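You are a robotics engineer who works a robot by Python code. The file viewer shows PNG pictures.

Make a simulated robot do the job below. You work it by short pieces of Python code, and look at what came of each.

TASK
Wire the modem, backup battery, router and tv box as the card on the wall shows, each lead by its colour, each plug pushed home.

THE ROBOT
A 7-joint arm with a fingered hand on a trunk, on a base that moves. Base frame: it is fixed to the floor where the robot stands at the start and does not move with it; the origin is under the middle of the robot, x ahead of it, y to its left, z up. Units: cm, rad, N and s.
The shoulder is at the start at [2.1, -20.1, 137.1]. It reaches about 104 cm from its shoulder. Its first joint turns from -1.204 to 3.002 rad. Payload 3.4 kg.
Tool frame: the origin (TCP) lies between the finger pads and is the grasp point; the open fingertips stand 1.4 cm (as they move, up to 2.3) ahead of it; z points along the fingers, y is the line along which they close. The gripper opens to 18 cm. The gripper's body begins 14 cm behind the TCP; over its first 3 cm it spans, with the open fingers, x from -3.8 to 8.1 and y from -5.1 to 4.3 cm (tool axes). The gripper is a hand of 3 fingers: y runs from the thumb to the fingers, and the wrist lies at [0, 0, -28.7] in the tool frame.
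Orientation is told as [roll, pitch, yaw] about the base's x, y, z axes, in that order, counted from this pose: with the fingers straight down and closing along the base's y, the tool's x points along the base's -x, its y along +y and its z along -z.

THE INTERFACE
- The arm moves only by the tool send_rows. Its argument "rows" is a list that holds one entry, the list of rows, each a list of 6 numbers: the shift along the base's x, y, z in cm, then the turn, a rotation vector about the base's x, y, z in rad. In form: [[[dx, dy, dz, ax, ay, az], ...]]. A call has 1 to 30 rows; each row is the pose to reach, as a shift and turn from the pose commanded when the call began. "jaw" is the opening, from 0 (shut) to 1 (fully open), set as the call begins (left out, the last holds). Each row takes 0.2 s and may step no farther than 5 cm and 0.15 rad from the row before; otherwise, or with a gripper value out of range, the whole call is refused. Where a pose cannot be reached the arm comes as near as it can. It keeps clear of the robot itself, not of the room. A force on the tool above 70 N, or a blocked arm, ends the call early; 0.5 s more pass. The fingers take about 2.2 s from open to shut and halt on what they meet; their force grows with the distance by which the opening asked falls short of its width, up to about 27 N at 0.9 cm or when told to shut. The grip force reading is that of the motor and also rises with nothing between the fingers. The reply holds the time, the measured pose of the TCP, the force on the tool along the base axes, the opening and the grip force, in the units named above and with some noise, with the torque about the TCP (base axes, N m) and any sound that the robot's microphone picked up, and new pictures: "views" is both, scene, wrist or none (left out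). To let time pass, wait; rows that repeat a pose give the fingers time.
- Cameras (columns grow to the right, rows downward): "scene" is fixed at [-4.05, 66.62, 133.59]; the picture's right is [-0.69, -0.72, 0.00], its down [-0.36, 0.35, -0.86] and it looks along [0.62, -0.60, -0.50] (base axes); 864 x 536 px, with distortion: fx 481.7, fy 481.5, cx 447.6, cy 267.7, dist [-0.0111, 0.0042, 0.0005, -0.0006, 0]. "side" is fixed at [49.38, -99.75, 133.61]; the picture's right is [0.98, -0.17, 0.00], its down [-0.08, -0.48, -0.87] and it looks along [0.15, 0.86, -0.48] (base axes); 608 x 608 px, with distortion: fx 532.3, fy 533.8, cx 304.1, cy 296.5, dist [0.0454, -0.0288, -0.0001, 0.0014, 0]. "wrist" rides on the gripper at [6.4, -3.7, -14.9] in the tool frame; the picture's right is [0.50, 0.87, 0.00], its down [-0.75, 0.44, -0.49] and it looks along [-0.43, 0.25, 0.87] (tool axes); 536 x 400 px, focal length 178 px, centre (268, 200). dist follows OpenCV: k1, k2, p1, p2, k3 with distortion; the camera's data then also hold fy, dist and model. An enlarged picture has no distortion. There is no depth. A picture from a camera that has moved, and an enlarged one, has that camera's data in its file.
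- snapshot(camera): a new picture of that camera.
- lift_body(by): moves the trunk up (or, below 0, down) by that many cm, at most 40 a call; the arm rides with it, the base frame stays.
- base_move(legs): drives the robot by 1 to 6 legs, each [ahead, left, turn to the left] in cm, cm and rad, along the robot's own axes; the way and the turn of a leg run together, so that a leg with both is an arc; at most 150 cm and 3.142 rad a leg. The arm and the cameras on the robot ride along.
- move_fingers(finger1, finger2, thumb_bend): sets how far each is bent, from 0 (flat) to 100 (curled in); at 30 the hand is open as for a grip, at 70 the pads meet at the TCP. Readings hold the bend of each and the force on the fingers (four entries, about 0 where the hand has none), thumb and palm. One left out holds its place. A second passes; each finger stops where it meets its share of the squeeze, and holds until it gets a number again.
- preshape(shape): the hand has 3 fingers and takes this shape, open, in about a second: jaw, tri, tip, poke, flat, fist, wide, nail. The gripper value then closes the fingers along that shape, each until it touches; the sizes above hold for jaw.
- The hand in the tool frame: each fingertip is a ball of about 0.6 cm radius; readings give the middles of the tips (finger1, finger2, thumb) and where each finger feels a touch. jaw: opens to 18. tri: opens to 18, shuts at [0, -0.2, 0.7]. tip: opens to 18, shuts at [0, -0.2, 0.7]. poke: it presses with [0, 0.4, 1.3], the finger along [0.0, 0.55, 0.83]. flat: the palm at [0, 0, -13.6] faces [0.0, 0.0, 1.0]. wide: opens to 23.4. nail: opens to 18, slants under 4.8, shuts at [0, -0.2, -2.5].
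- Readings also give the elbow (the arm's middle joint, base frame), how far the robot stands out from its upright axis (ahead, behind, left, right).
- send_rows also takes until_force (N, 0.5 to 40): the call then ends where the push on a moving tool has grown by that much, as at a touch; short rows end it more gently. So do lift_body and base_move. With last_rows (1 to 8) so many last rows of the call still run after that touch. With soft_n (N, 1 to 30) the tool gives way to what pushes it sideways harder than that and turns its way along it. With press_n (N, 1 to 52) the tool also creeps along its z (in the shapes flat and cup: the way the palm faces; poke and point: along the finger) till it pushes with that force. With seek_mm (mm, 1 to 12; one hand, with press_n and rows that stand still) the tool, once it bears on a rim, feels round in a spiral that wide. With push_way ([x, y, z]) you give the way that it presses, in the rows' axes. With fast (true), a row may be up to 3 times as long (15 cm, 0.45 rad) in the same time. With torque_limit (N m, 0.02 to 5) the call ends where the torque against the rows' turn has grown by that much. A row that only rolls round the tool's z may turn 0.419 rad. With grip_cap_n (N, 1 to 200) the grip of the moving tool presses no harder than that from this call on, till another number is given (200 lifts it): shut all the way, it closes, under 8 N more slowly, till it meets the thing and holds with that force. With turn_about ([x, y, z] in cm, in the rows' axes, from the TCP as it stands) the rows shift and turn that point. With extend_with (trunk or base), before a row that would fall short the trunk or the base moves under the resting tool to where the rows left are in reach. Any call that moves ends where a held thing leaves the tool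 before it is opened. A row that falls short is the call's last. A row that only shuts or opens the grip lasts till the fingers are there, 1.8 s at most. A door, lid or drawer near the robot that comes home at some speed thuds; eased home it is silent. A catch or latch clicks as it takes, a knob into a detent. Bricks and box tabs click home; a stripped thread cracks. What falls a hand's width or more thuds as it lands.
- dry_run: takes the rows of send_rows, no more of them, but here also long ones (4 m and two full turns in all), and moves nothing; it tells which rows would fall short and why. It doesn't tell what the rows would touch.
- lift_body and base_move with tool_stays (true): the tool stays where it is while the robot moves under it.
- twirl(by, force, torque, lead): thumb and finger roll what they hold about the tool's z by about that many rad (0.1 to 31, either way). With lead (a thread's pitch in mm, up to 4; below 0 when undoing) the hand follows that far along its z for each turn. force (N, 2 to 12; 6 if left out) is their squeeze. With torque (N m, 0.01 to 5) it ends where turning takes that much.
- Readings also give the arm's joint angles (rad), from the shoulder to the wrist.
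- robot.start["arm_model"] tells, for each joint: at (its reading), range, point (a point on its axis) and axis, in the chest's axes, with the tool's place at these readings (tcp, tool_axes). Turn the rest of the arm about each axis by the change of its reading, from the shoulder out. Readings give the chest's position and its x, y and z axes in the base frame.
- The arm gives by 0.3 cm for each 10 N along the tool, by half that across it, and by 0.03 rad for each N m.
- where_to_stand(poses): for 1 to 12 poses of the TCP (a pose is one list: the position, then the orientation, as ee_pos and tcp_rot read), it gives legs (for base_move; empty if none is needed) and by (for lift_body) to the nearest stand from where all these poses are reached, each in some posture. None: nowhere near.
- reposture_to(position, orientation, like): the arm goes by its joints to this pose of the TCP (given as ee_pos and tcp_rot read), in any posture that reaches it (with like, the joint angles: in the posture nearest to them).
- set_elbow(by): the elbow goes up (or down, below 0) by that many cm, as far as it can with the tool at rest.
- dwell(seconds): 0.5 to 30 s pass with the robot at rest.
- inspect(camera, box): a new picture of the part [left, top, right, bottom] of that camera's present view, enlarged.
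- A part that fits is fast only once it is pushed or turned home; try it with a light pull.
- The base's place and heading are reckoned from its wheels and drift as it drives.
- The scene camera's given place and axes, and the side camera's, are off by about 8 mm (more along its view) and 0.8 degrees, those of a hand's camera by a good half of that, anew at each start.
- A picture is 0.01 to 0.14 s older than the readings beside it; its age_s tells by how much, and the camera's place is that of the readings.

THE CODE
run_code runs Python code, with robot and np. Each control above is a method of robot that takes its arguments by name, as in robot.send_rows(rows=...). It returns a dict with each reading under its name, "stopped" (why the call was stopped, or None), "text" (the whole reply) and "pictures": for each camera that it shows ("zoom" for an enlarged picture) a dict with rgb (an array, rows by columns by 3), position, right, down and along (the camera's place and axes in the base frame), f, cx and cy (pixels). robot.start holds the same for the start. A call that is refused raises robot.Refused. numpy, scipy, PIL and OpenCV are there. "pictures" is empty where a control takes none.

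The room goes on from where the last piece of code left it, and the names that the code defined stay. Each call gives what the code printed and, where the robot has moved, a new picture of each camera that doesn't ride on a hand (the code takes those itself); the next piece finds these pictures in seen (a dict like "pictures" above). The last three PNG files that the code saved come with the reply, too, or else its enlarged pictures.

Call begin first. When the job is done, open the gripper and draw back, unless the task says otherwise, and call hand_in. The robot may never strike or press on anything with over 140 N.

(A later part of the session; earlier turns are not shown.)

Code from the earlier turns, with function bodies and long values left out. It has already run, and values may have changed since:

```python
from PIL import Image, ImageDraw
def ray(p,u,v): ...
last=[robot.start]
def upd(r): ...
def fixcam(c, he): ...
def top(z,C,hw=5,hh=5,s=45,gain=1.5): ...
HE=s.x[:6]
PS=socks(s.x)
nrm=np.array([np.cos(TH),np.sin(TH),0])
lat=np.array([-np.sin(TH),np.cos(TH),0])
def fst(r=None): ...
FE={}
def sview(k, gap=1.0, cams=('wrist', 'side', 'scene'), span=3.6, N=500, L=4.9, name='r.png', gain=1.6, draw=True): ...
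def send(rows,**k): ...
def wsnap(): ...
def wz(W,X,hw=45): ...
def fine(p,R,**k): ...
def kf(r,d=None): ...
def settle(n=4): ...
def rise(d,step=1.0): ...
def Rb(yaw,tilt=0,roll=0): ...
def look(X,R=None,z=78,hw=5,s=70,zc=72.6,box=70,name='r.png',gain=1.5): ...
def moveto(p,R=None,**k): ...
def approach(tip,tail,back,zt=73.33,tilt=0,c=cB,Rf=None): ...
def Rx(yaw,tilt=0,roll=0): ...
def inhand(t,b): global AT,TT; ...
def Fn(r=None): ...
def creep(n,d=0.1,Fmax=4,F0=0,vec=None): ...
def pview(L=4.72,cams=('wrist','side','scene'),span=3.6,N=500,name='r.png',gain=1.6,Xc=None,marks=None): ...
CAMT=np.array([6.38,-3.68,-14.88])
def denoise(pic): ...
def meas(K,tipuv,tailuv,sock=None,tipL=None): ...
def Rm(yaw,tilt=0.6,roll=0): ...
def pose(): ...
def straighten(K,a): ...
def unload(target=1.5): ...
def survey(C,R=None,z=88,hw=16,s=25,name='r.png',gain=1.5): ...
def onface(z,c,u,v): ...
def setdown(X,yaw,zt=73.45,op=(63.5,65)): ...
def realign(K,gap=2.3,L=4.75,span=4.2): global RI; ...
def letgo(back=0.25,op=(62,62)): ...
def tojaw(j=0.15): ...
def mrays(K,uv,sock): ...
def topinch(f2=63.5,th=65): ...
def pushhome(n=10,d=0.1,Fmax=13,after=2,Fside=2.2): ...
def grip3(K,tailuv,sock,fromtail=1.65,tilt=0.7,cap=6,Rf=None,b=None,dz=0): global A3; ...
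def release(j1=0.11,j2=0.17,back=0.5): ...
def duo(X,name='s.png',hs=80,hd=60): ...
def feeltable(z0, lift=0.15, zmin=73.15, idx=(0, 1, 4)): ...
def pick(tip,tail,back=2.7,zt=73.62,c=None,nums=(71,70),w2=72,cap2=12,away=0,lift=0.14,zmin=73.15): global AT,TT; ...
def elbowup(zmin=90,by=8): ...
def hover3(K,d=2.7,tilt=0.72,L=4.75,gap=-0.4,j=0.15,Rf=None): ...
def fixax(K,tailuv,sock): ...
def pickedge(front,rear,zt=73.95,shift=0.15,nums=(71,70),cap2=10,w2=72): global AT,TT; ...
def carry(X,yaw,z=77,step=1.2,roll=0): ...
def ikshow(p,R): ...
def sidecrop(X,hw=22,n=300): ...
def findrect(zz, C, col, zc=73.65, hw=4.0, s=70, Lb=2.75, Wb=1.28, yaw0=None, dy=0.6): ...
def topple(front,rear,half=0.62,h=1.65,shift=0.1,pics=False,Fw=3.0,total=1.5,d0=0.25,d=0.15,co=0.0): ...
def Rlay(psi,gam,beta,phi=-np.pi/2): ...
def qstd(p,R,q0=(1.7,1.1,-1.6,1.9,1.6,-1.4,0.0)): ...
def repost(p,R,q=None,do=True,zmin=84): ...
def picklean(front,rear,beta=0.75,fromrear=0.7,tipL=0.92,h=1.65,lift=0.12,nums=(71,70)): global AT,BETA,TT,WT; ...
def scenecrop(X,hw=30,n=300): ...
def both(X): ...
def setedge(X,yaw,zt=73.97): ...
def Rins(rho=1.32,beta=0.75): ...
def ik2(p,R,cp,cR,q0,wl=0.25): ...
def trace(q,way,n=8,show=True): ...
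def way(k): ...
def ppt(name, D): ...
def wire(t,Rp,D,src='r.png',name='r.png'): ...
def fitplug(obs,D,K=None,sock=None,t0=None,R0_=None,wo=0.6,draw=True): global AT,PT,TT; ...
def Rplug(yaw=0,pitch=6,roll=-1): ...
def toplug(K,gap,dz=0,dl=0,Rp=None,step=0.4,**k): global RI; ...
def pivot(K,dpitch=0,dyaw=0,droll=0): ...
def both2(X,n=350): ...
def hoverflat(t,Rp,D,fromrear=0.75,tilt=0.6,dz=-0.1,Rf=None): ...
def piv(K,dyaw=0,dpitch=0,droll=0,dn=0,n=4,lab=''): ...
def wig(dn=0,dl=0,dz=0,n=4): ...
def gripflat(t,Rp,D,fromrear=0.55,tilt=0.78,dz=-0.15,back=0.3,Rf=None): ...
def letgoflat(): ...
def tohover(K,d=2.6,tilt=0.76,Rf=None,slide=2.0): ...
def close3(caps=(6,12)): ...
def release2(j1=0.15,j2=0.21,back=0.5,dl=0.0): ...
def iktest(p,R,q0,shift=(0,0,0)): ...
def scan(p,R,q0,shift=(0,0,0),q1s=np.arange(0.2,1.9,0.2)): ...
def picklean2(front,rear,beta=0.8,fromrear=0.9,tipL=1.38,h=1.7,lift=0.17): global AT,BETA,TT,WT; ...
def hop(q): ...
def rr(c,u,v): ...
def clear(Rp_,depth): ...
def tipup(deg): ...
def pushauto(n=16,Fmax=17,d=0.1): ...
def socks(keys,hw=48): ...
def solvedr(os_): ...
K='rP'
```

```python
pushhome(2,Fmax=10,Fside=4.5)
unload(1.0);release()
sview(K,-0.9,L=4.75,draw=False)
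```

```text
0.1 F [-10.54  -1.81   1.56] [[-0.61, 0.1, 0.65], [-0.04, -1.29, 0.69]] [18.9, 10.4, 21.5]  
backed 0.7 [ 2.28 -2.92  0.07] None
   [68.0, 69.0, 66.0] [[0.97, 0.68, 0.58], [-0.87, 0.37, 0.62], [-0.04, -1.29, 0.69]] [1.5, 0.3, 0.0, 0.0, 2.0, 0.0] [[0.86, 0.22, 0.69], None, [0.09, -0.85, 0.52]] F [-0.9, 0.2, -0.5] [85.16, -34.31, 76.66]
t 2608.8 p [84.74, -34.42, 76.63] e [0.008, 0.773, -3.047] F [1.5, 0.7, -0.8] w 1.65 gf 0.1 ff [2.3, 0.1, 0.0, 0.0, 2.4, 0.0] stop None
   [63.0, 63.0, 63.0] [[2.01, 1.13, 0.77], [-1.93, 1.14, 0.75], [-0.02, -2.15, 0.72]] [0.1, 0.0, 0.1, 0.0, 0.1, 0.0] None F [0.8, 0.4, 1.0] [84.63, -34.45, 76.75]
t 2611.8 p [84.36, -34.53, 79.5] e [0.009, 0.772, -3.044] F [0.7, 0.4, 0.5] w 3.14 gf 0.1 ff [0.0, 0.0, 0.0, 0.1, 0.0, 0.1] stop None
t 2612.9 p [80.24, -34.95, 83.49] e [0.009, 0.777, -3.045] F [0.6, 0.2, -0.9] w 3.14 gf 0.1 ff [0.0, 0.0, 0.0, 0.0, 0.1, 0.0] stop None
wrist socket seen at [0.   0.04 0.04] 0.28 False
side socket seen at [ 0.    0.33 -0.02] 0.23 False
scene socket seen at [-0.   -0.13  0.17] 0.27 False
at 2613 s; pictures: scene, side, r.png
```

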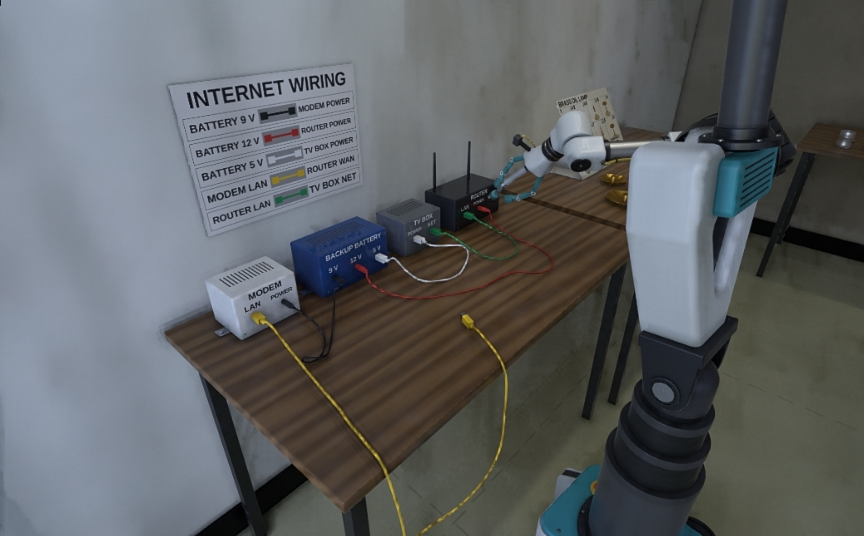

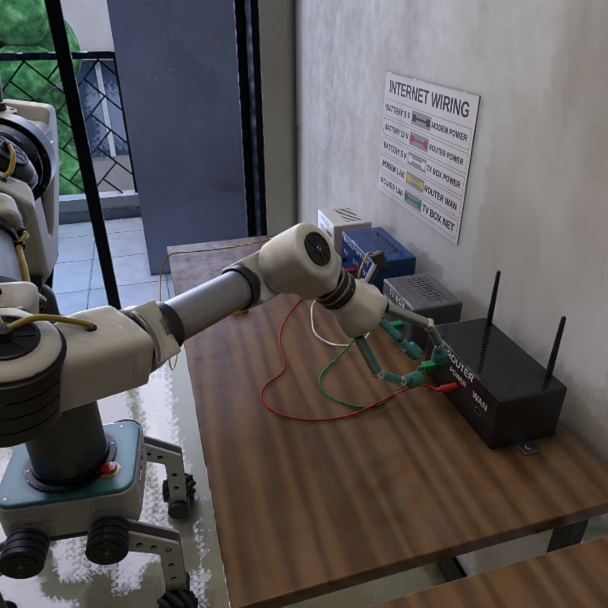

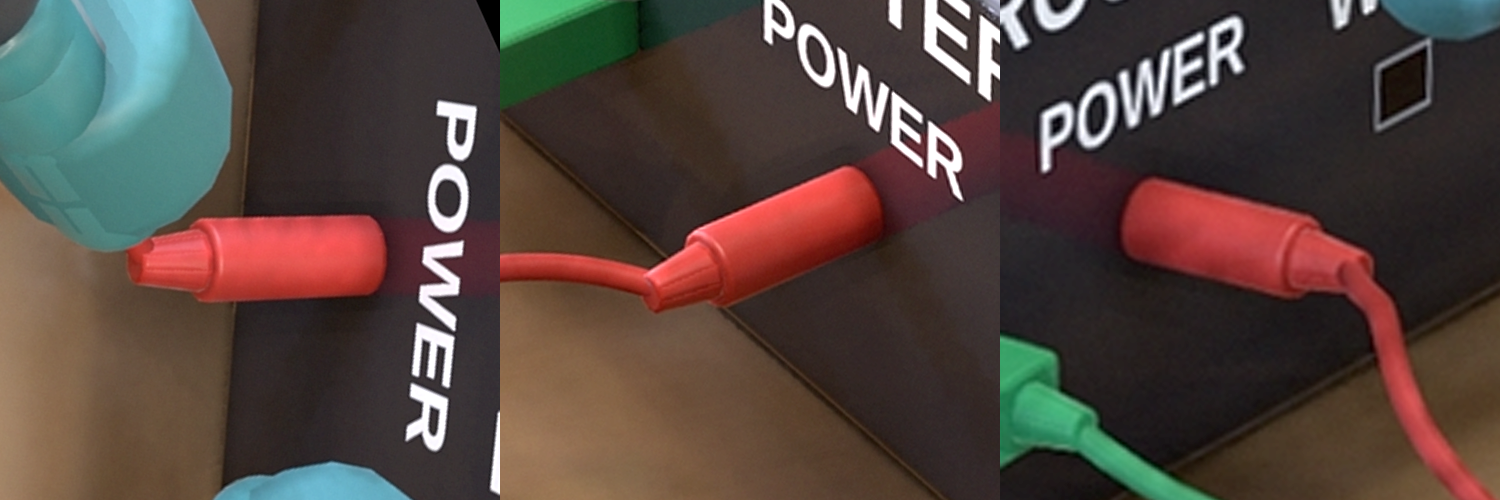

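```python
moveto(pose()[0]+[-5,0,5],None,step=2)
moveto([68,-25,90],Rb(0.3),step=2.5,astep=0.1);print(last[0]['joint angles'],last[0]['elbow'])
topinch()
ikshow([54,-1,79],Rb(0.2));ikshow([54,5,74],Rb(0.2))
moveto([56,-3,86],Rb(0.2),step=2.5,astep=0.1);print(last[0]['joint angles'],last[0]['elbow'])
zz,C,im=look([54,5],Rb(0.2),z=79,zc=73.7,hw=5,s=80);print(last[0]['joint angles'],last[0]['elbow'])
fr,re_=findrect(zz,C,'yellow',zc=73.7,hw=4,yaw0=0.2)
```

```text
t 2614.6 p [75.34, -34.74, 88.43] e [0.008, 0.774, -3.047] F [-0.5, 0.0, 0.1] w 3.14 gf 0.0 ff [0.1, 0.0, 0.1, 0.1, 0.0, 0.0] stop None
t 2617.3 p [67.93, -25.19, 90.13] e [0.001, 0.007, -2.355] F [-0.2, 1.0, -0.7] w 3.14 gf 0.2 ff [0.1, 0.0, 0.0, 0.0, 0.1, 0.0] stop None
[1.511, 0.969, -1.121, 2.065, 1.59, -1.866, 1.855] [42.14, -49.73, 108.41]
   [100.0, 100.0, 70.0] [[-2.54, -1.37, -18.73], [3.78, -3.2, -8.12], [0.03, 5.62, -0.87]] [0.0, 0.0, 0.1, 0.0, 0.0, 0.0] None F [-1.2, -0.7, 0.6] [67.94, -25.21, 90.13]
   [100.0, 63.0, 65.0] [[-2.54, -1.37, -18.73], [-1.9, 1.12, 0.68], [0.0, -1.81, 0.72]] [0.0, 0.0, 0.0, 0.0, 0.1, 0.0] None F [0.0, 0.2, -0.3] [67.94, -25.21, 90.13]
[ 1.42  0.57 -1.43  2.38  1.38 -1.73  2.66] 0.0 elbow [ 51.47 -37.62 102.55] wrist [ 53.89  -1.22 107.72]
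[ 1.28  0.4  -1.46  2.25  1.21 -1.77  2.67] 0.0 elbow [ 52.1  -31.51  96.78] wrist [ 53.89   4.78 102.72]
t 2630.4 p [55.83, -2.98, 85.89] e [0.003, -0.006, -2.443] F [-0.7, 0.3, 1.1] w 18.1 gf 0.0 ff [0.0, 0.1, 0.0, 0.0, 0.0, 0.0] stop None
[1.592, 0.592, -1.36, 2.349, 1.595, -1.752, 2.62] [51.8, -38.41, 108.52]
t 2634.2 p [51.91, -0.92, 79.05] e [-0.002, 0.003, -2.452] F [0.7, 0.4, 0.5] w 18.1 gf 0.0 ff [0.0, 0.1, 0.1, 0.0, 0.1, 0.0] stop None
[1.466, 0.55, -1.485, 2.424, 1.388, -1.702, 2.733] [52.16, -37.33, 104.11]
body [53.1   5.77] len 2.86 wid 1.3 yaw -0.294
at 2634 s; pictures: scene, side, r.png
```

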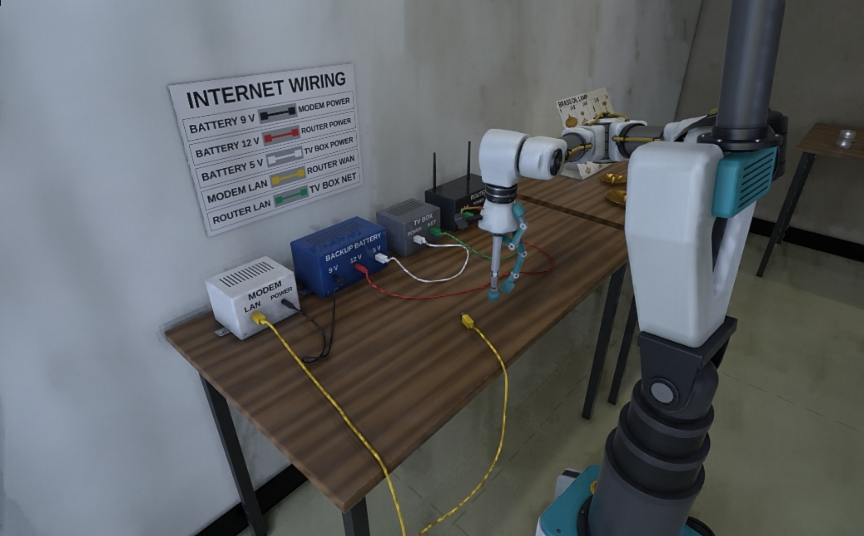

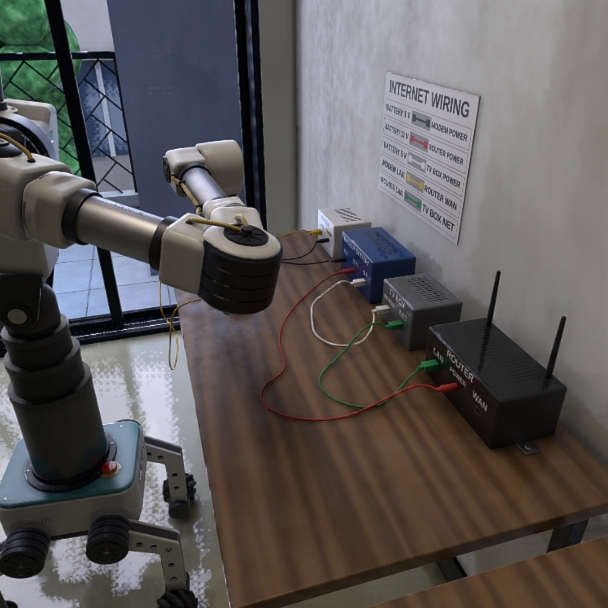

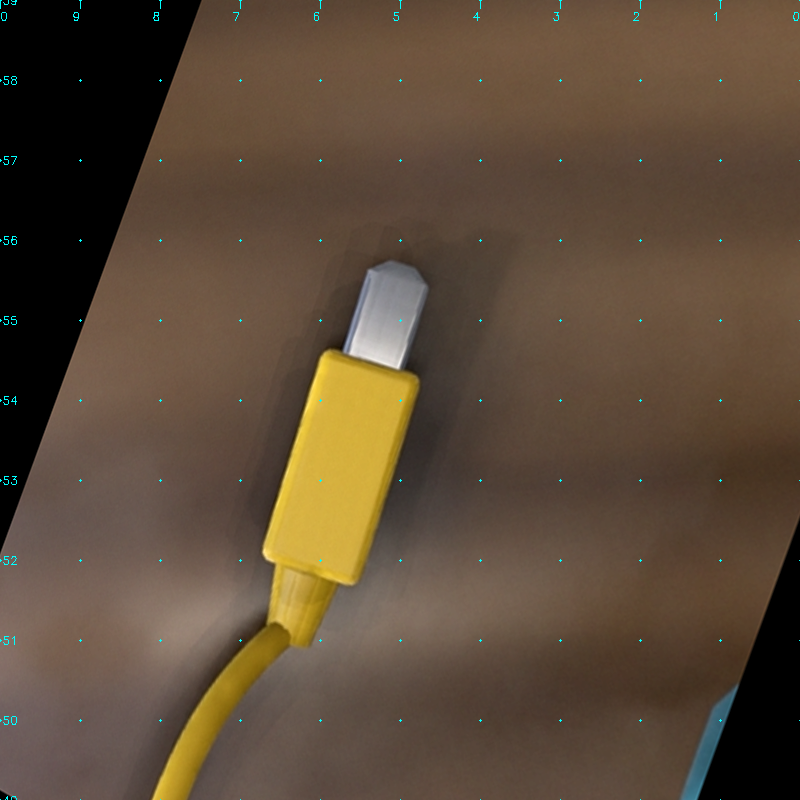

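```python
a=(fr-re_)/np.linalg.norm(fr-re_);re_=fr-2.75*a;h=np.arctan2(a[1],a[0]);print(fr,re_,h)
moveto([54,3,82],Rb(1.5),step=2,astep=0.12);moveto([53.5,5.5,81],Rb(h+np.pi),step=2,astep=0.12);print(last[0]['joint angles'],last[0]['elbow'])
zz,C,im=look([53.1,5.8],Rb(h+np.pi),z=79,zc=73.7,hw=5,s=80);print(last[0]['joint angles'],last[0]['elbow'])
fr2,re2=findrect(zz,C,'yellow',zc=73.7,hw=4,yaw0=h)
```

```text
[54.46  5.36] [51.83  6.15] -0.29397992785771654
t 2637.0 p [53.93, 2.69, 82.21] e [0.002, -0.001, -1.152] F [-1.0, 0.0, 0.1] w 18.1 gf 0.1 ff [0.0, 0.0, 0.1, 0.0, 0.0, 0.0] stop None
t 2640.2 p [53.45, 5.16, 80.97] e [0.001, 0.004, 0.196] F [0.0, -0.1, 0.9] w 18.1 gf 0.0 ff [0.0, 0.1, 0.1, 0.1, 0.1, 0.0] stop None
[1.592, 0.38, -1.529, 2.288, 1.478, -1.648, 0.133] [55.37, -31.41, 107.76]
t 2644.0 p [57.31, 9.61, 78.99] e [-0.001, -0.005, 0.194] F [-1.1, -0.5, 0.0] w 18.1 gf 0.0 ff [0.0, 0.0, 0.1, 0.0, 0.0, 0.1] stop None
[1.583, 0.272, -1.569, 2.1, 1.429, -1.611, 0.056] [55.99, -26.97, 107.15]
body [53.19  5.73] len 2.87 wid 1.33 yaw -0.295
at 2644 s; pictures: scene, side, r.png
```

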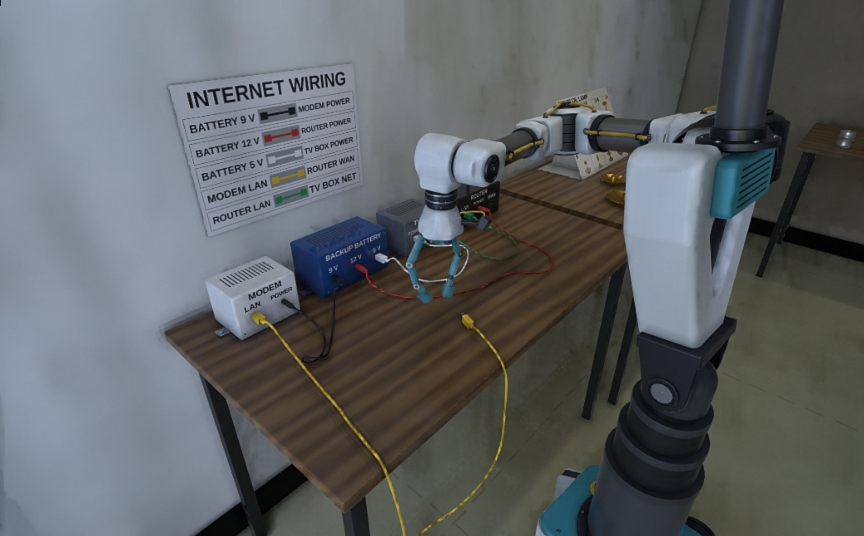

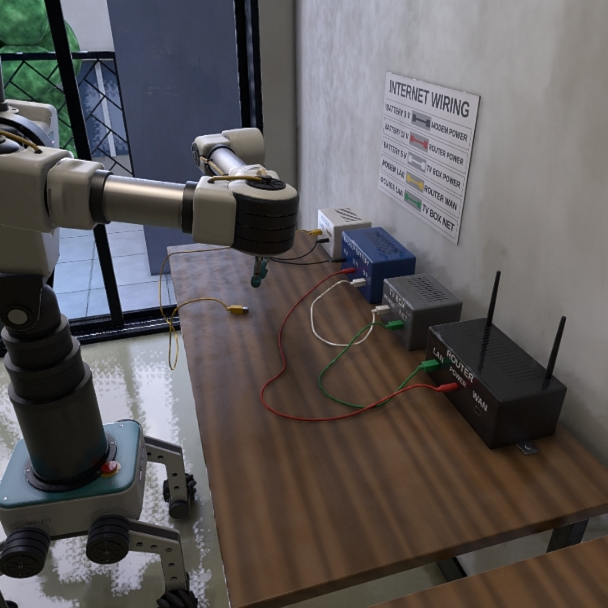

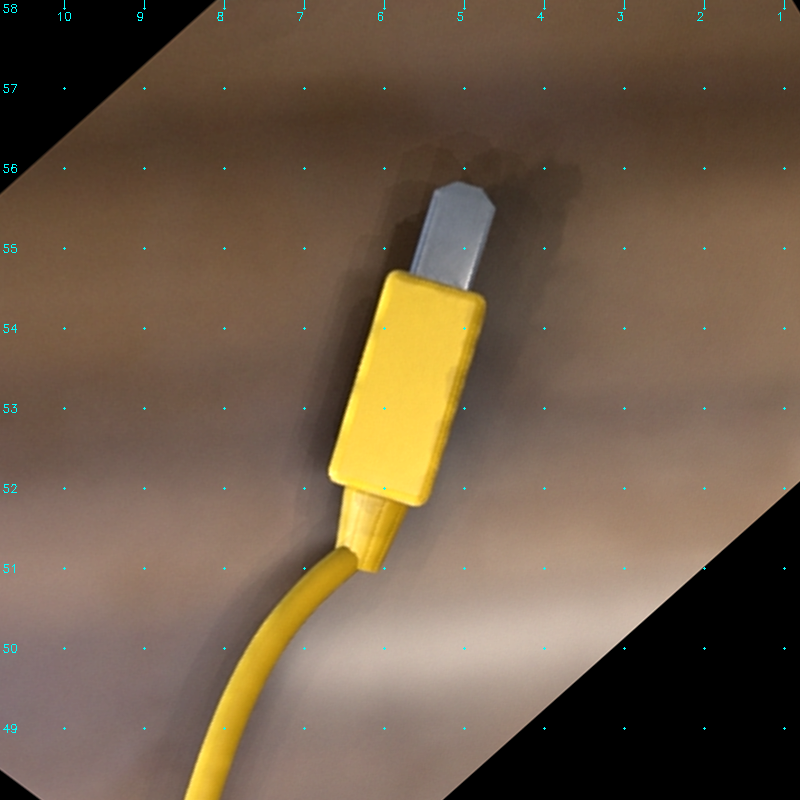

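```python
f_=(fr+fr2)/2;r_=f_-2.75*a
pickedge(r_,f_,shift=0)
rise(2);fst()
carry((56,-2),-0.7+np.pi,z=77,step=1.0)
carry((57,-14),-1.1+np.pi,z=77,step=1.0);print(last[0]['joint angles'],last[0]['elbow'])
```

```text
t 2648.9 p [52.49, 5.54, 74.03] e [0.003, 0.002, 0.198] F [0.8, 0.5, 0.3] w 18.1 gf 0.0 ff [0.0, 0.0, 0.1, 0.0, 0.0, 0.0] stop None
   [100.0, 63.0, 65.0] [[-2.54, -1.37, -18.73], [-1.9, 1.12, 0.68], [0.0, -1.81, 0.72]] [0.0, 0.0, 0.1, 0.0, 0.0, 0.0] None F [0.8, 0.5, 0.3] [52.49, 5.54, 74.03]
   [100.0, 66.0, 70.0] [[-2.54, -1.37, -18.73], [-1.27, 0.9, 0.86], [0.05, -0.91, 0.79]] [0.0, 3.0, 0.0, 0.0, 3.2, 0.0] [None, [-0.93, 0.47, 0.9], [-0.19, -0.48, 0.82]] F [-0.3, -0.3, 0.7] [52.52, 5.51, 74.04]
t 2652.2 p [52.71, 5.61, 74.95] e [-0.002, 0.0, 0.196] F [0.3, -1.2, -0.1] w 18.2 gf 3.1 ff [0.0, 3.1, 0.1, 0.1, 3.1, 0.0] stop None
   [100.0, 66.0, 70.0] [[-2.54, -1.37, -18.73], [-1.3, 0.89, 0.84], [0.05, -0.91, 0.79]] [0.0, 3.1, 0.1, 0.1, 3.1, 0.0] [None, [-0.94, 0.43, 0.77], [-0.21, -0.51, 0.78]] F [0.3, -1.2, -0.1] [52.71, 5.61, 74.95]
   [100.0, 66.0, 69.0] [[-2.54, -1.37, -18.73], [-1.22, 0.81, 0.67], [0.04, -1.05, 0.82]] [0.0, 4.5, 0.1, 0.0, 4.4, 0.1] [None, [-1.01, 0.35, 0.77], [-0.21, -0.64, 0.79]] F [-0.8, -0.7, 0.3] [52.69, 5.59, 74.95]
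   [100.0, 66.0, 69.0] [[-2.54, -1.37, -18.73], [-1.25, 0.79, 0.78], [0.04, -1.05, 0.82]] [0.0, 4.4, 0.0, 0.0, 4.6, 0.0] [None, [-0.92, 0.4, 0.83], [-0.16, -0.56, 0.74]] F [0.4, 1.1, -0.4] [52.54, 5.64, 77.03]
t 2656.8 p [55.25, -2.0, 77.75] e [0.003, -0.004, -0.205] F [0.8, -0.2, 0.7] w 18.17 gf 4.6 ff [0.1, 4.5, 0.0, 0.0, 4.5, 0.1] stop None
   [100.0, 66.0, 69.0] [[-2.54, -1.37, -18.73], [-1.25, 0.79, 0.78], [0.04, -1.05, 0.82]] [0.1, 4.5, 0.0, 0.0, 4.5, 0.1] [None, [-0.92, 0.39, 0.82], [-0.19, -0.58, 0.83]] F [0.8, -0.2, 0.7] [55.25, -2.0, 77.75]
t 2659.8 p [56.45, -13.79, 77.7] e [0.002, -0.002, -0.611] F [0.0, 1.0, -0.7] w 18.17 gf 4.9 ff [0.1, 4.4, 0.1, 0.0, 4.5, 0.0] stop None
   [100.0, 66.0, 69.0] [[-2.54, -1.37, -18.73], [-1.25, 0.79, 0.78], [0.04, -1.05, 0.82]] [0.1, 4.4, 0.1, 0.0, 4.5, 0.0] [None, [-0.99, 0.34, 0.84], [-0.13, -0.56, 0.84]] F [0.0, 1.0, -0.7] [56.45, -13.79, 77.7]
[1.518, 0.911, -1.539, 2.426, 1.388, -1.583, 0.552] [44.12, -48.24, 106.86]
at 2660 s; pictures: scene, side
```

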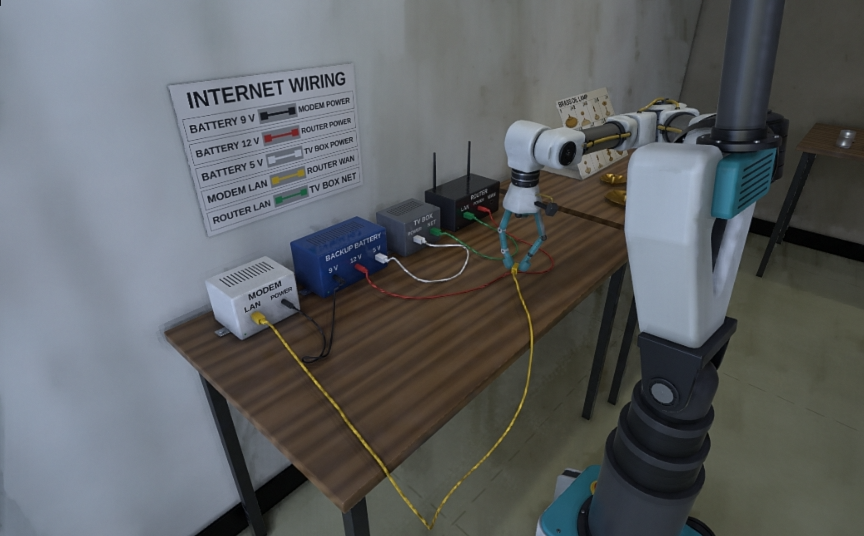

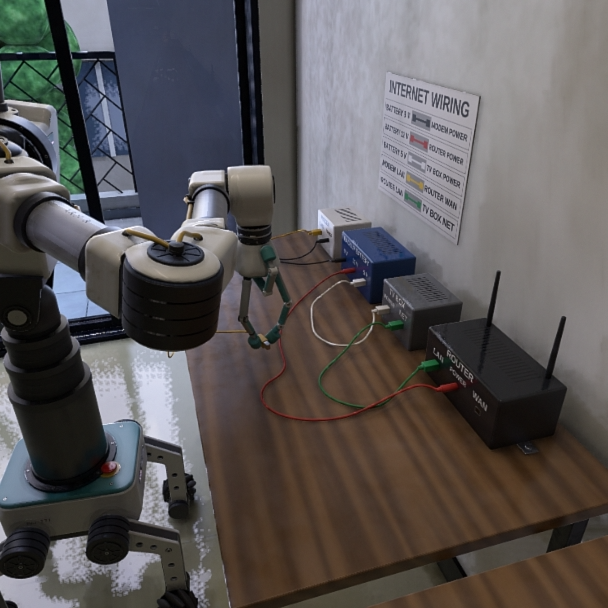

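```python
carry((58,-26),-1.15+np.pi,z=80,step=1.0)
z1=robot.inspect(camera='scene',box=[340,400,540,536])['pictures']['zoom']['rgb']
Image.fromarray(np.clip(z1*1.5,0,255).astype(np.uint8)).save('r.png')
```

```text
t 2663.0 p [57.39, -25.53, 80.84] e [-0.007, 0.004, -0.661] F [-0.1, 0.4, 0.3] w 18.17 gf 4.2 ff [0.0, 4.4, 0.1, 0.0, 4.5, 0.0] stop None
   [100.0, 66.0, 69.0] [[-2.54, -1.37, -18.73], [-1.25, 0.79, 0.78], [0.04, -1.05, 0.82]] [0.0, 4.4, 0.1, 0.0, 4.5, 0.0] [None, [-1.05, 0.39, 0.81], [-0.22, -0.59, 0.83]] F [-0.1, 0.4, 0.3] [57.39, -25.53, 80.84]
at 2663 s; pictures: scene, side, r.png
```

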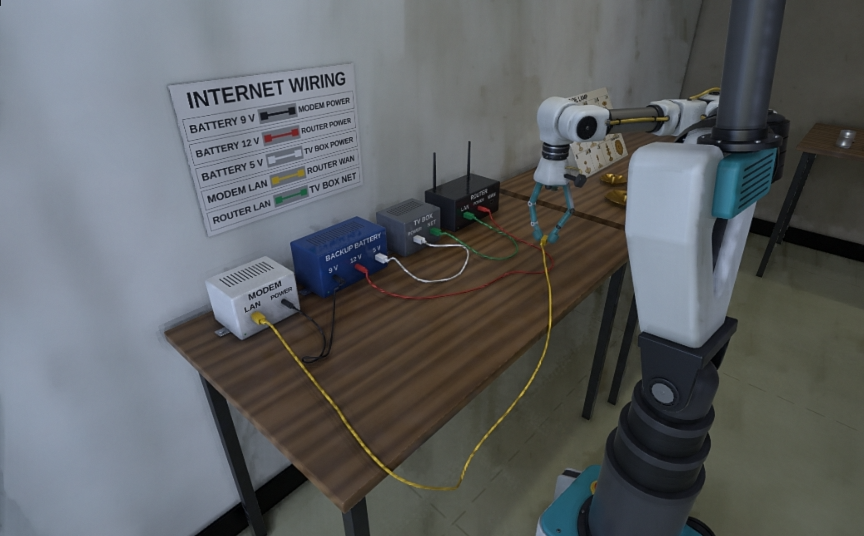

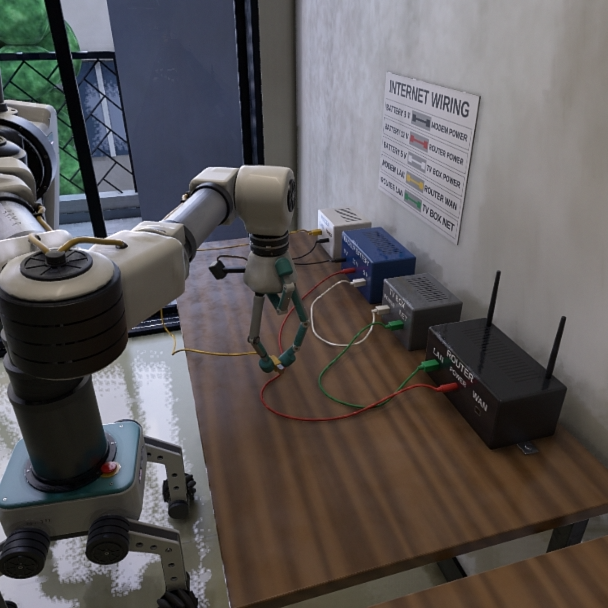

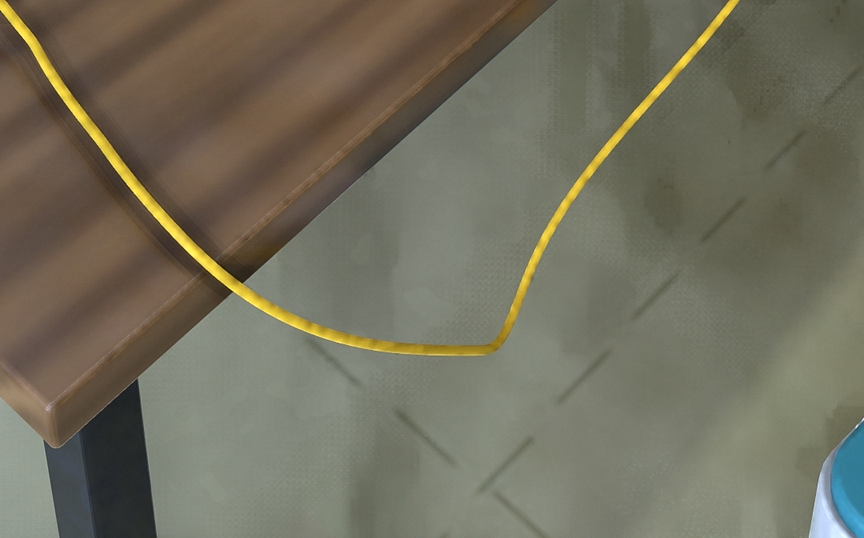

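```python
carry((59,-38),-1.15+np.pi,z=80,step=1.0)
carry((63,-45),-0.8+np.pi,z=78,step=0.8);print(last[0]['joint angles'],last[0]['elbow'])
```

```text
t 2666.2 p [58.55, -37.96, 80.54] e [0.003, 0.0, -0.661] F [0.4, 0.7, -0.5] w 18.17 gf 3.8 ff [0.1, 4.4, 0.0, 0.0, 4.5, 0.1] stop None
   [100.0, 66.0, 69.0] [[-2.54, -1.37, -18.73], [-1.25, 0.79, 0.78], [0.04, -1.05, 0.82]] [0.1, 4.4, 0.0, 0.0, 4.5, 0.1] [None, [-1.01, 0.5, 0.8], [-0.28, -0.58, 0.72]] F [0.4, 0.7, -0.5] [58.55, -37.96, 80.54]
t 2669.1 p [62.58, -45.02, 78.57] e [0.0, -0.004, -0.306] F [-0.6, -0.7, -0.1] w 18.17 gf 4.3 ff [0.1, 4.5, 0.0, 0.1, 4.4, 0.0] stop None
   [100.0, 66.0, 69.0] [[-2.54, -1.37, -18.73], [-1.25, 0.79, 0.78], [0.04, -1.05, 0.82]] [0.1, 4.5, 0.0, 0.1, 4.4, 0.0] [None, [-1.07, 0.47, 0.79], [-0.23, -0.69, 0.75]] F [-0.6, -0.7, -0.1] [62.58, -45.02, 78.57]
[1.459, 1.405, -1.421, 2.035, 1.48, -1.496, -0.637] [27.58, -57.33, 110.61]
at 2669 s; pictures: scene, side
```

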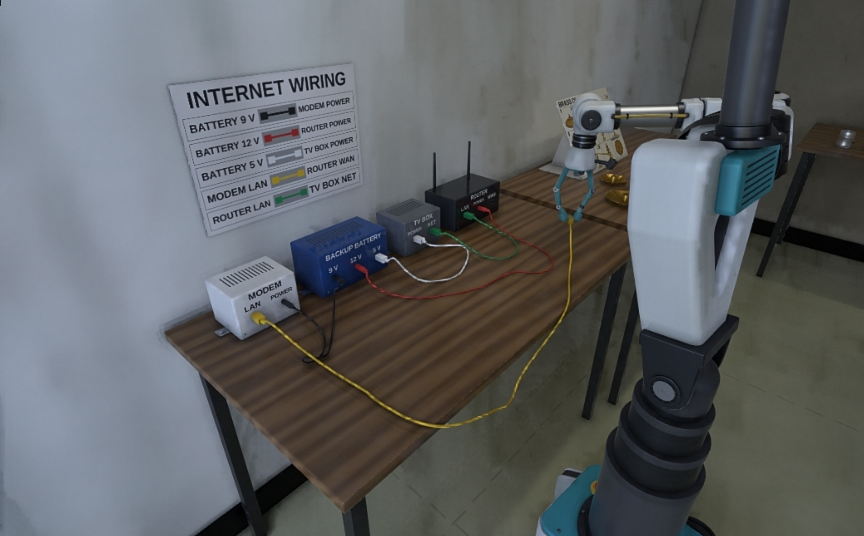

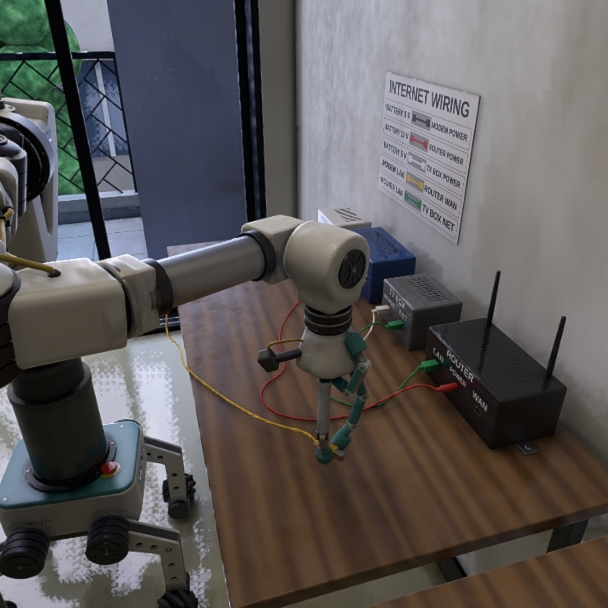

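```python
carry((67,-52),-0.7+np.pi,z=76.5,step=0.8)
carry((74,-53),-0.2+np.pi,z=75.5,step=0.8);print(last[0]['joint angles'],last[0]['elbow'])
```

```text
t 2671.8 p [66.26, -51.92, 77.22] e [0.0, 0.009, -0.21] F [-0.2, -0.5, -0.5] w 18.17 gf 4.8 ff [0.0, 4.5, 0.1, 0.0, 4.4, 0.0] stop None
   [100.0, 66.0, 69.0] [[-2.54, -1.37, -18.73], [-1.25, 0.79, 0.78], [0.04, -1.05, 0.82]] [0.0, 4.5, 0.1, 0.0, 4.4, 0.0] [None, [-1.01, 0.47, 0.78], [-0.28, -0.62, 0.8]] F [-0.2, -0.5, -0.5] [66.26, -51.92, 77.22]
t 2674.0 p [73.21, -53.21, 76.17] e [0.005, -0.001, 0.285] F [0.0, 0.0, 0.0] w 18.17 gf 4.4 ff [0.0, 4.4, 0.1, 0.1, 4.3, 0.0] stop None
   [100.0, 66.0, 69.0] [[-2.54, -1.37, -18.73], [-1.25, 0.79, 0.78], [0.04, -1.05, 0.82]] [0.0, 4.4, 0.1, 0.1, 4.3, 0.0] [None, [-0.96, 0.53, 0.82], [-0.28, -0.57, 0.78]] F [0.0, 0.0, 0.0] [73.21, -53.21, 76.17]
[1.539, 1.175, -1.492, 1.482, 1.504, -1.473, -1.55] [36.16, -53.88, 108.96]
at 2674 s; pictures: scene, side
```

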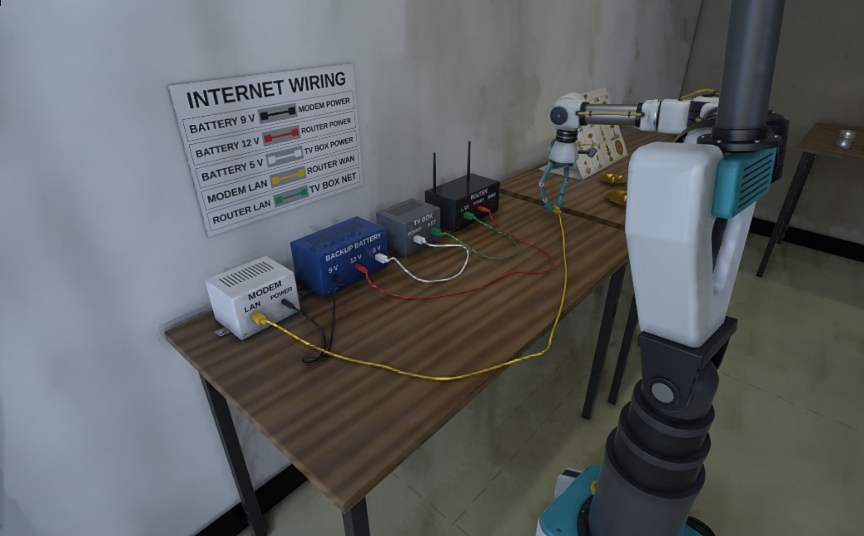

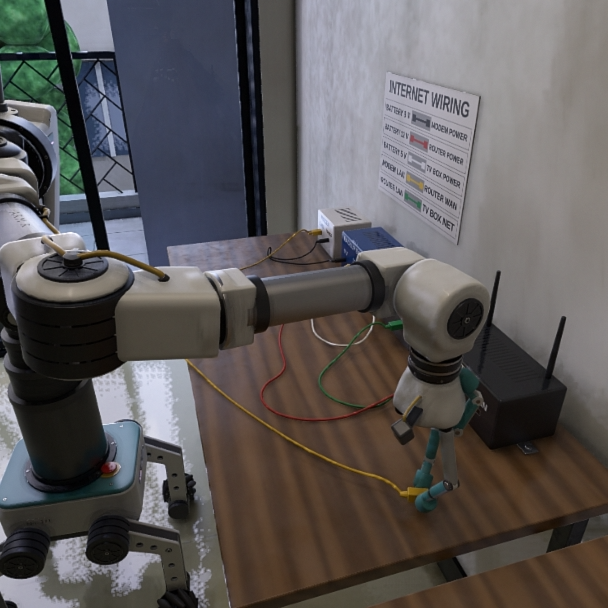

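```python
carry((78,-50),0.15+np.pi,z=75.5,step=0.8)
setedge((78,-45.5),0.25+np.pi,zt=74.02);print(last[0]['joint angles'],last[0]['elbow'])
moveto(pose()[0]+[-2,0,7],None,step=2)
```

```text
t 2676.0 p [77.36, -50.57, 76.25] e [-0.002, -0.005, 0.642] F [0.4, -0.1, -0.3] w 18.17 gf 4.3 ff [0.0, 4.4, 0.0, 0.1, 4.3, 0.0] stop None
   [100.0, 66.0, 69.0] [[-2.54, -1.37, -18.73], [-1.25, 0.79, 0.78], [-0.04, -0.9, 0.74]] [0.0, 4.4, 0.0, 0.1, 4.3, 0.0] [None, [-0.96, 0.45, 0.86], [-0.23, -0.57, 0.77]] F [0.4, -0.1, -0.3] [77.36, -50.57, 76.25]
t 2677.3 p [77.38, -46.08, 76.66] e [-0.002, -0.003, 0.739] F [0.1, 0.5, -0.3] w 18.17 gf 4.5 ff [0.0, 4.4, 0.1, 0.0, 4.4, 0.0] stop None
   [100.0, 66.0, 69.0] [[-2.54, -1.37, -18.73], [-1.25, 0.79, 0.78], [-0.04, -0.9, 0.74]] [0.0, 4.4, 0.1, 0.0, 4.4, 0.0] [None, [-0.95, 0.47, 0.84], [-0.23, -0.54, 0.87]] F [0.1, 0.5, -0.3] [77.38, -46.08, 76.66]
t 2679.1 p [77.55, -46.23, 74.03] e [0.001, 0.007, 0.742] F [-0.2, -0.5, -1.0] w 18.17 gf 3.9 ff [0.0, 4.4, 0.1, 0.0, 4.4, 0.1] stop None
   [100.0, 63.0, 64.0] [[-2.54, -1.37, -18.73], [-1.94, 1.18, 0.72], [-0.05, -1.75, 0.72]] [0.0, 0.0, 0.0, 0.0, 0.0, 0.0] None F [-0.6, 0.8, 1.2] [77.53, -46.25, 74.04]
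[1.576, 1.033, -1.487, 1.468, 1.492, -1.525, -1.88] [40.7, -51.25, 109.14]
t 2683.1 p [75.49, -46.07, 85.08] e [0.001, 0.005, 0.742] F [-0.6, 0.1, 0.0] w 18.07 gf 0.0 ff [0.1, 0.0, 0.0, 0.0, 0.1, 0.0] stop None
at 2683 s; pictures: scene, side
```

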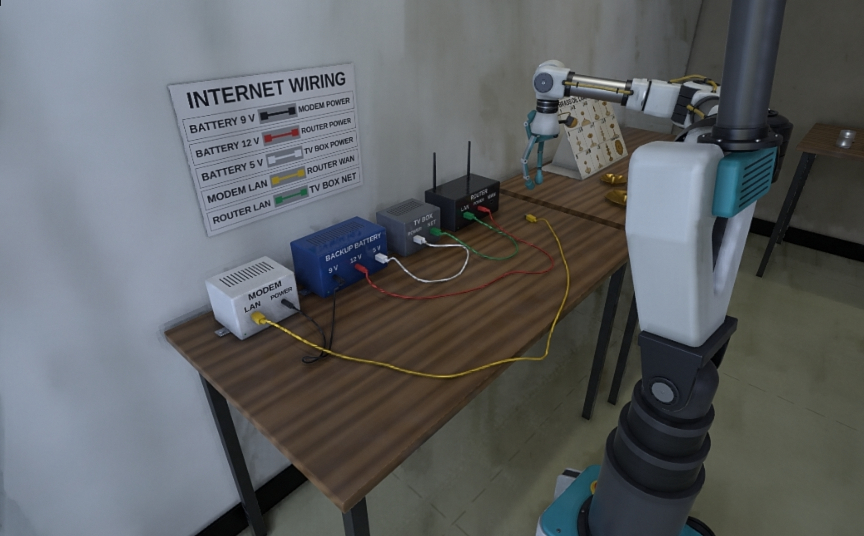

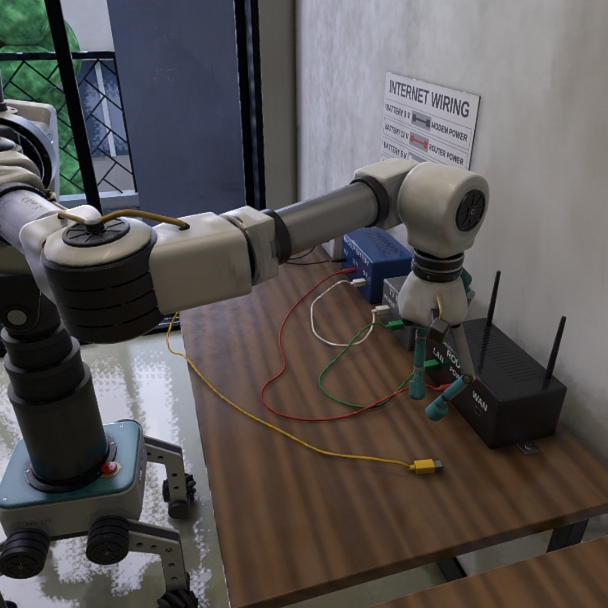

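```python
cs=fixcam(seen['scene'],FE['scene'])
for nme,(u,v) in {'brass1':(612,180),'brass1L':(601,181),'brass2':(617,198),'brass2L':(606,197),'card foot front-left':(583,180),'card foot rear-left':(540,170),'card right':(628,156),'table2 near edge':(580,214),'table1 edge':(580,218)}.items():
    a_,d_=ray(cs,u,v);print(nme,(a_+d_*(72.5-a_[2])/d_[2]).round(1))
z1=robot.inspect(camera='scene',box=[500,80,660,260])['pictures']['zoom']['rgb']
Image.fromarray(np.clip(z1*1.5,0,255).astype(np.uint8)).save('r.png')
```

```text
brass1 [ 79.5 -97.   72.5]
brass1L [ 81.6 -93.   72.5]
brass2 [ 68.8 -81.9  72.5]
brass2L [ 71.8 -79.9  72.5]
card foot front-left [ 86.7 -88.9  72.5]
card foot rear-left [104.6 -86.3  72.5]
card right [  90.9 -129.8   72.5]
table2 near edge [ 69.5 -60.8  72.5]
table1 edge [ 67.8 -58.2  72.5]
at 2683 s; pictures: r.png
```

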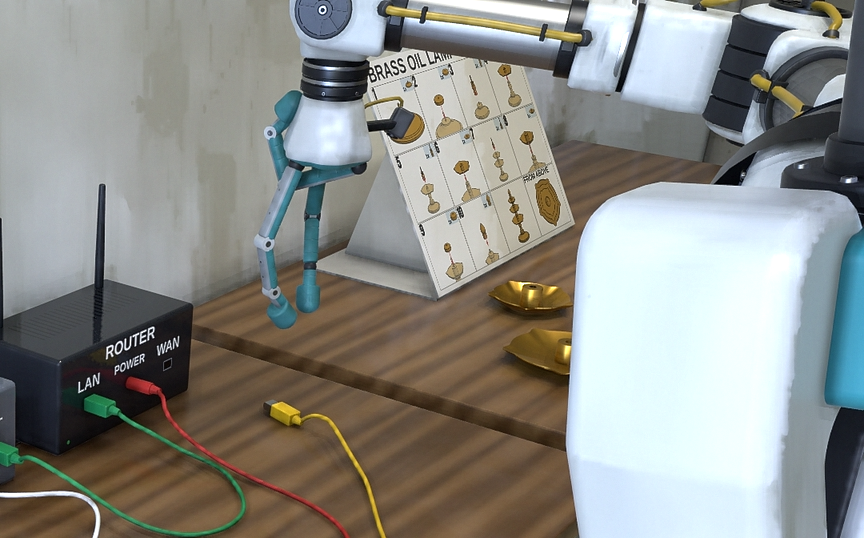

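```python
moveto([70,-48,92],Rb(1.9),step=2,astep=0.12);moveto([66,-52,94],Rb(0.6),step=2,astep=0.12);print(last[0]['joint angles'],last[0]['elbow'])
R=Rb(np.pi*0.9)
moveto([64,-56,96],Rb(1.8),step=2,astep=0.12);moveto([64,-60,96],R,step=2,astep=0.12);print(last[0]['joint angles'],last[0]['elbow'],R@CAMT)
W1=fixcam(wsnap(),HE)
im=top(W1,np.array([62,-76,72.0]),24,24,18,1.5);Image.fromarray(im).save('r.png')
```

```text
t 2686.2 p [69.81, -48.31, 92.05] e [-0.006, 0.001, -0.746] F [-0.5, -0.9, 0.4] w 18.07 gf 0.0 ff [0.0, 0.0, 0.1, 0.0, 0.0, 0.0] stop None
t 2689.0 p [65.86, -52.28, 93.96] e [0.003, -0.004, -2.053] F [-0.3, -0.1, -0.2] w 18.07 gf 0.1 ff [0.0, 0.1, 0.1, 0.0, 0.0, 0.0] stop None
[1.763, 1.34, -1.342, 1.759, 1.621, -1.836, 0.906] [29.91, -56.37, 113.88]
t 2691.7 p [63.91, -56.18, 96.05] e [0.005, 0.006, -0.848] F [-0.4, -0.9, 0.0] w 18.07 gf 0.1 ff [0.1, 0.1, 0.0, 0.0, 0.0, 0.0] stop None
t 2694.1 p [64.08, -60.06, 96.09] e [-0.002, -0.004, 0.173] F [0.0, -0.3, -0.1] w 18.07 gf 0.0 ff [0.1, 0.0, 0.1, 0.0, 0.0, 0.0] stop None
[1.695, 1.379, -1.204, 1.6, 1.567, -1.908, -1.527] [28.77, -56.86, 113.64] [-5.64 -4.74 14.88]
at 2695 s; pictures: scene, side, r.png
```

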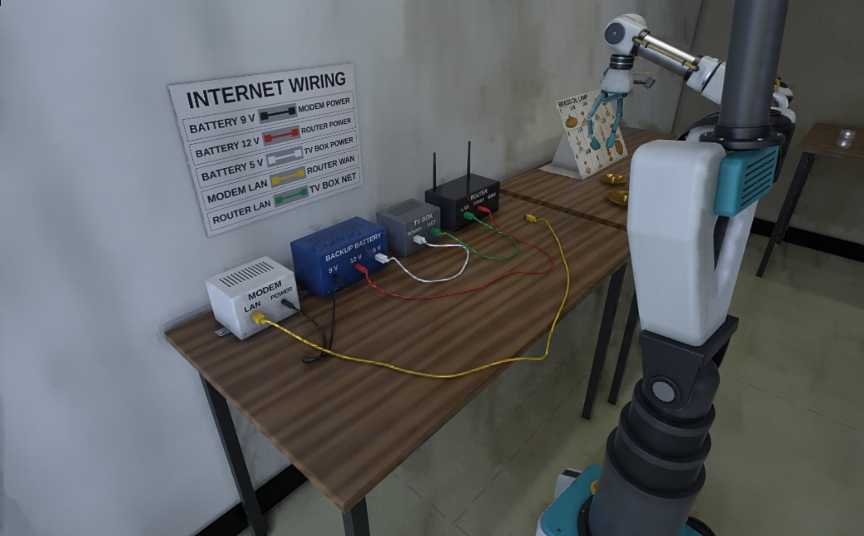

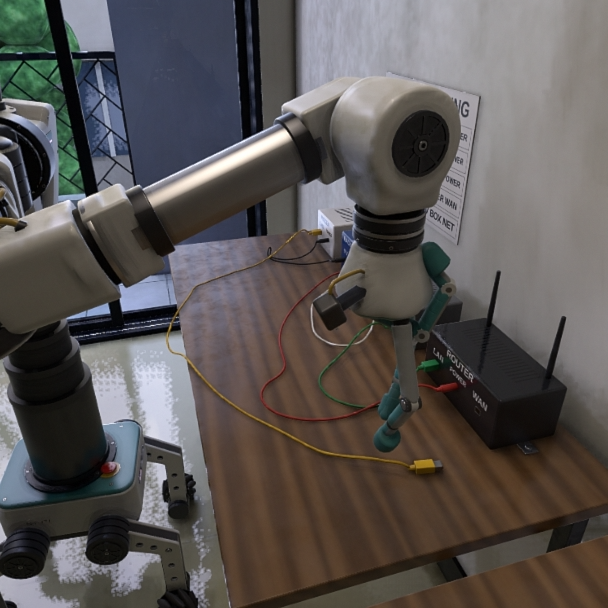

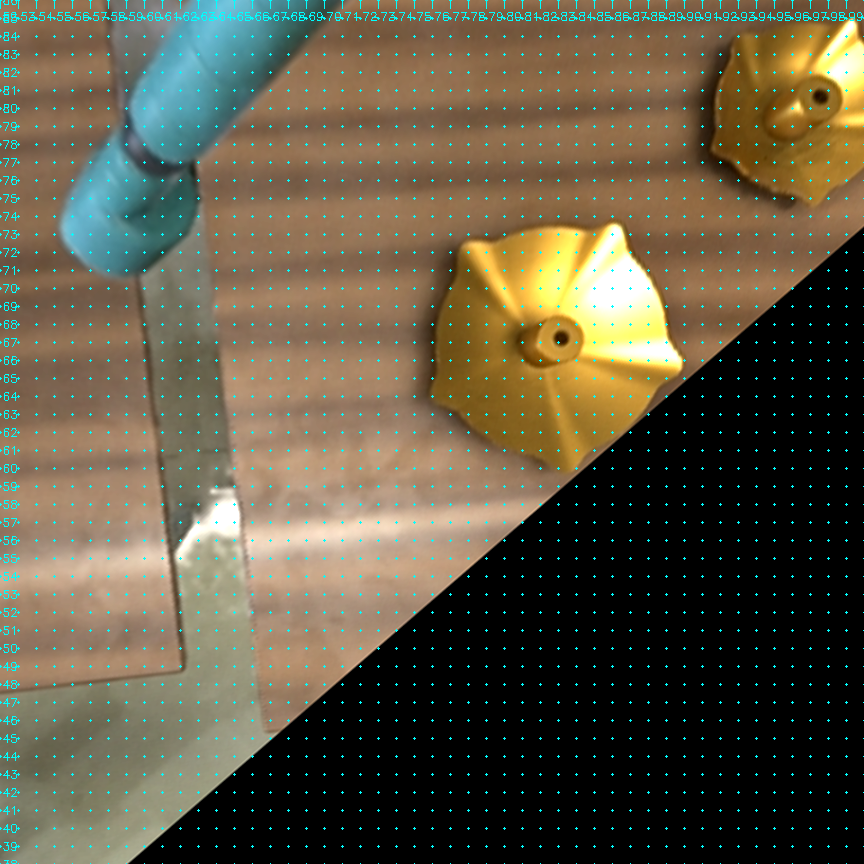

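```python
moveto([66,-48,95],Rb(1.6),step=2,astep=0.12);moveto([70,-30,90],Rb(0.5),step=2.5,astep=0.12);print(last[0]['joint angles'],last[0]['elbow'])
r=upd(robot.base_move(legs=[[1.3,-13.0,0]]));kf(r);print(r['stopped'],r['robot x, y, heading'],r['ee_pos'],r['stands out'])
P=PS['rWAN']-11*nrm+1*lat;P[2]=85
moveto(P+[0,0,4]-2*nrm,Rb(0.9,0.5),step=2);moveto(P,Rb(0.9,0.5),step=2);settle(4)
o1,i1=socks(['rWAN'])
P=PS['rWAN']-11*nrm-7*lat;P[2]=85
moveto(P,Rb(0.6,0.5),step=2);settle(4)
o2,i2=socks(['rWAN'])
Image.fromarray(np.hstack([i1,i2])).save('r.png');print(last[0]['joint angles']);dd=solvedr([o1,o2])
```

```text
t 2697.3 p [65.76, -48.1, 94.95] e [-0.005, 0.003, -1.051] F [0.4, 0.8, -0.5] w 18.07 gf 0.0 ff [0.0, 0.0, 0.0, 0.0, 0.1, 0.1] stop None
t 2699.8 p [69.95, -30.18, 89.94] e [0.002, -0.005, -2.149] F [-0.8, 0.8, 0.2] w 18.07 gf 0.0 ff [0.0, 0.0, 0.1, 0.1, 0.0, 0.0] stop None
[1.644, 1.031, -1.309, 1.958, 1.606, -1.78, 1.501] [40.59, -51.15, 111.81]
None [13.79, -12.31, -0.003] [71.32, -41.24, 90.52] [62.8, 28.5, 25.8, 58.1]
WARNING off target [ 0.07 -2.51 -0.83]
t 2704.0 p [75.33, -43.05, 88.17] e [0.239, 0.459, -1.701] F [1.0, -1.2, -0.6] w 18.07 gf 0.0 ff [0.0, 0.0, 0.1, 0.0, 0.0, 0.0] stop None
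WARNING off target [0.04 1.3  0.2 ]
t 2706.0 p [77.29, -39.02, 85.2] e [0.257, 0.428, -1.683] F [-0.1, -0.6, -0.1] w 18.07 gf 0.1 ff [0.1, 0.1, 0.0, 0.1, 0.1, 0.1] stop None
rWAN [-0.   -0.28 -0.13] 0.93 cam [ 70.1 -38.   99.2]
t 2712.4 p [77.98, -48.4, 85.05] e [0.256, 0.432, -1.999] F [0.2, -0.4, -0.8] w 18.07 gf 0.1 ff [0.0, 0.0, 0.0, 0.0, 0.0, 0.0] stop None
rWAN [ 0.   -0.27 -0.18] 0.93 cam [ 71.5 -45.3  98.9]
[1.389, 1.319, -1.25, 1.981, 1.459, -1.11, 1.138]
[-0.09 -0.28] 0.019931061811387707
at 2716 s; pictures: scene, side, r.png
```

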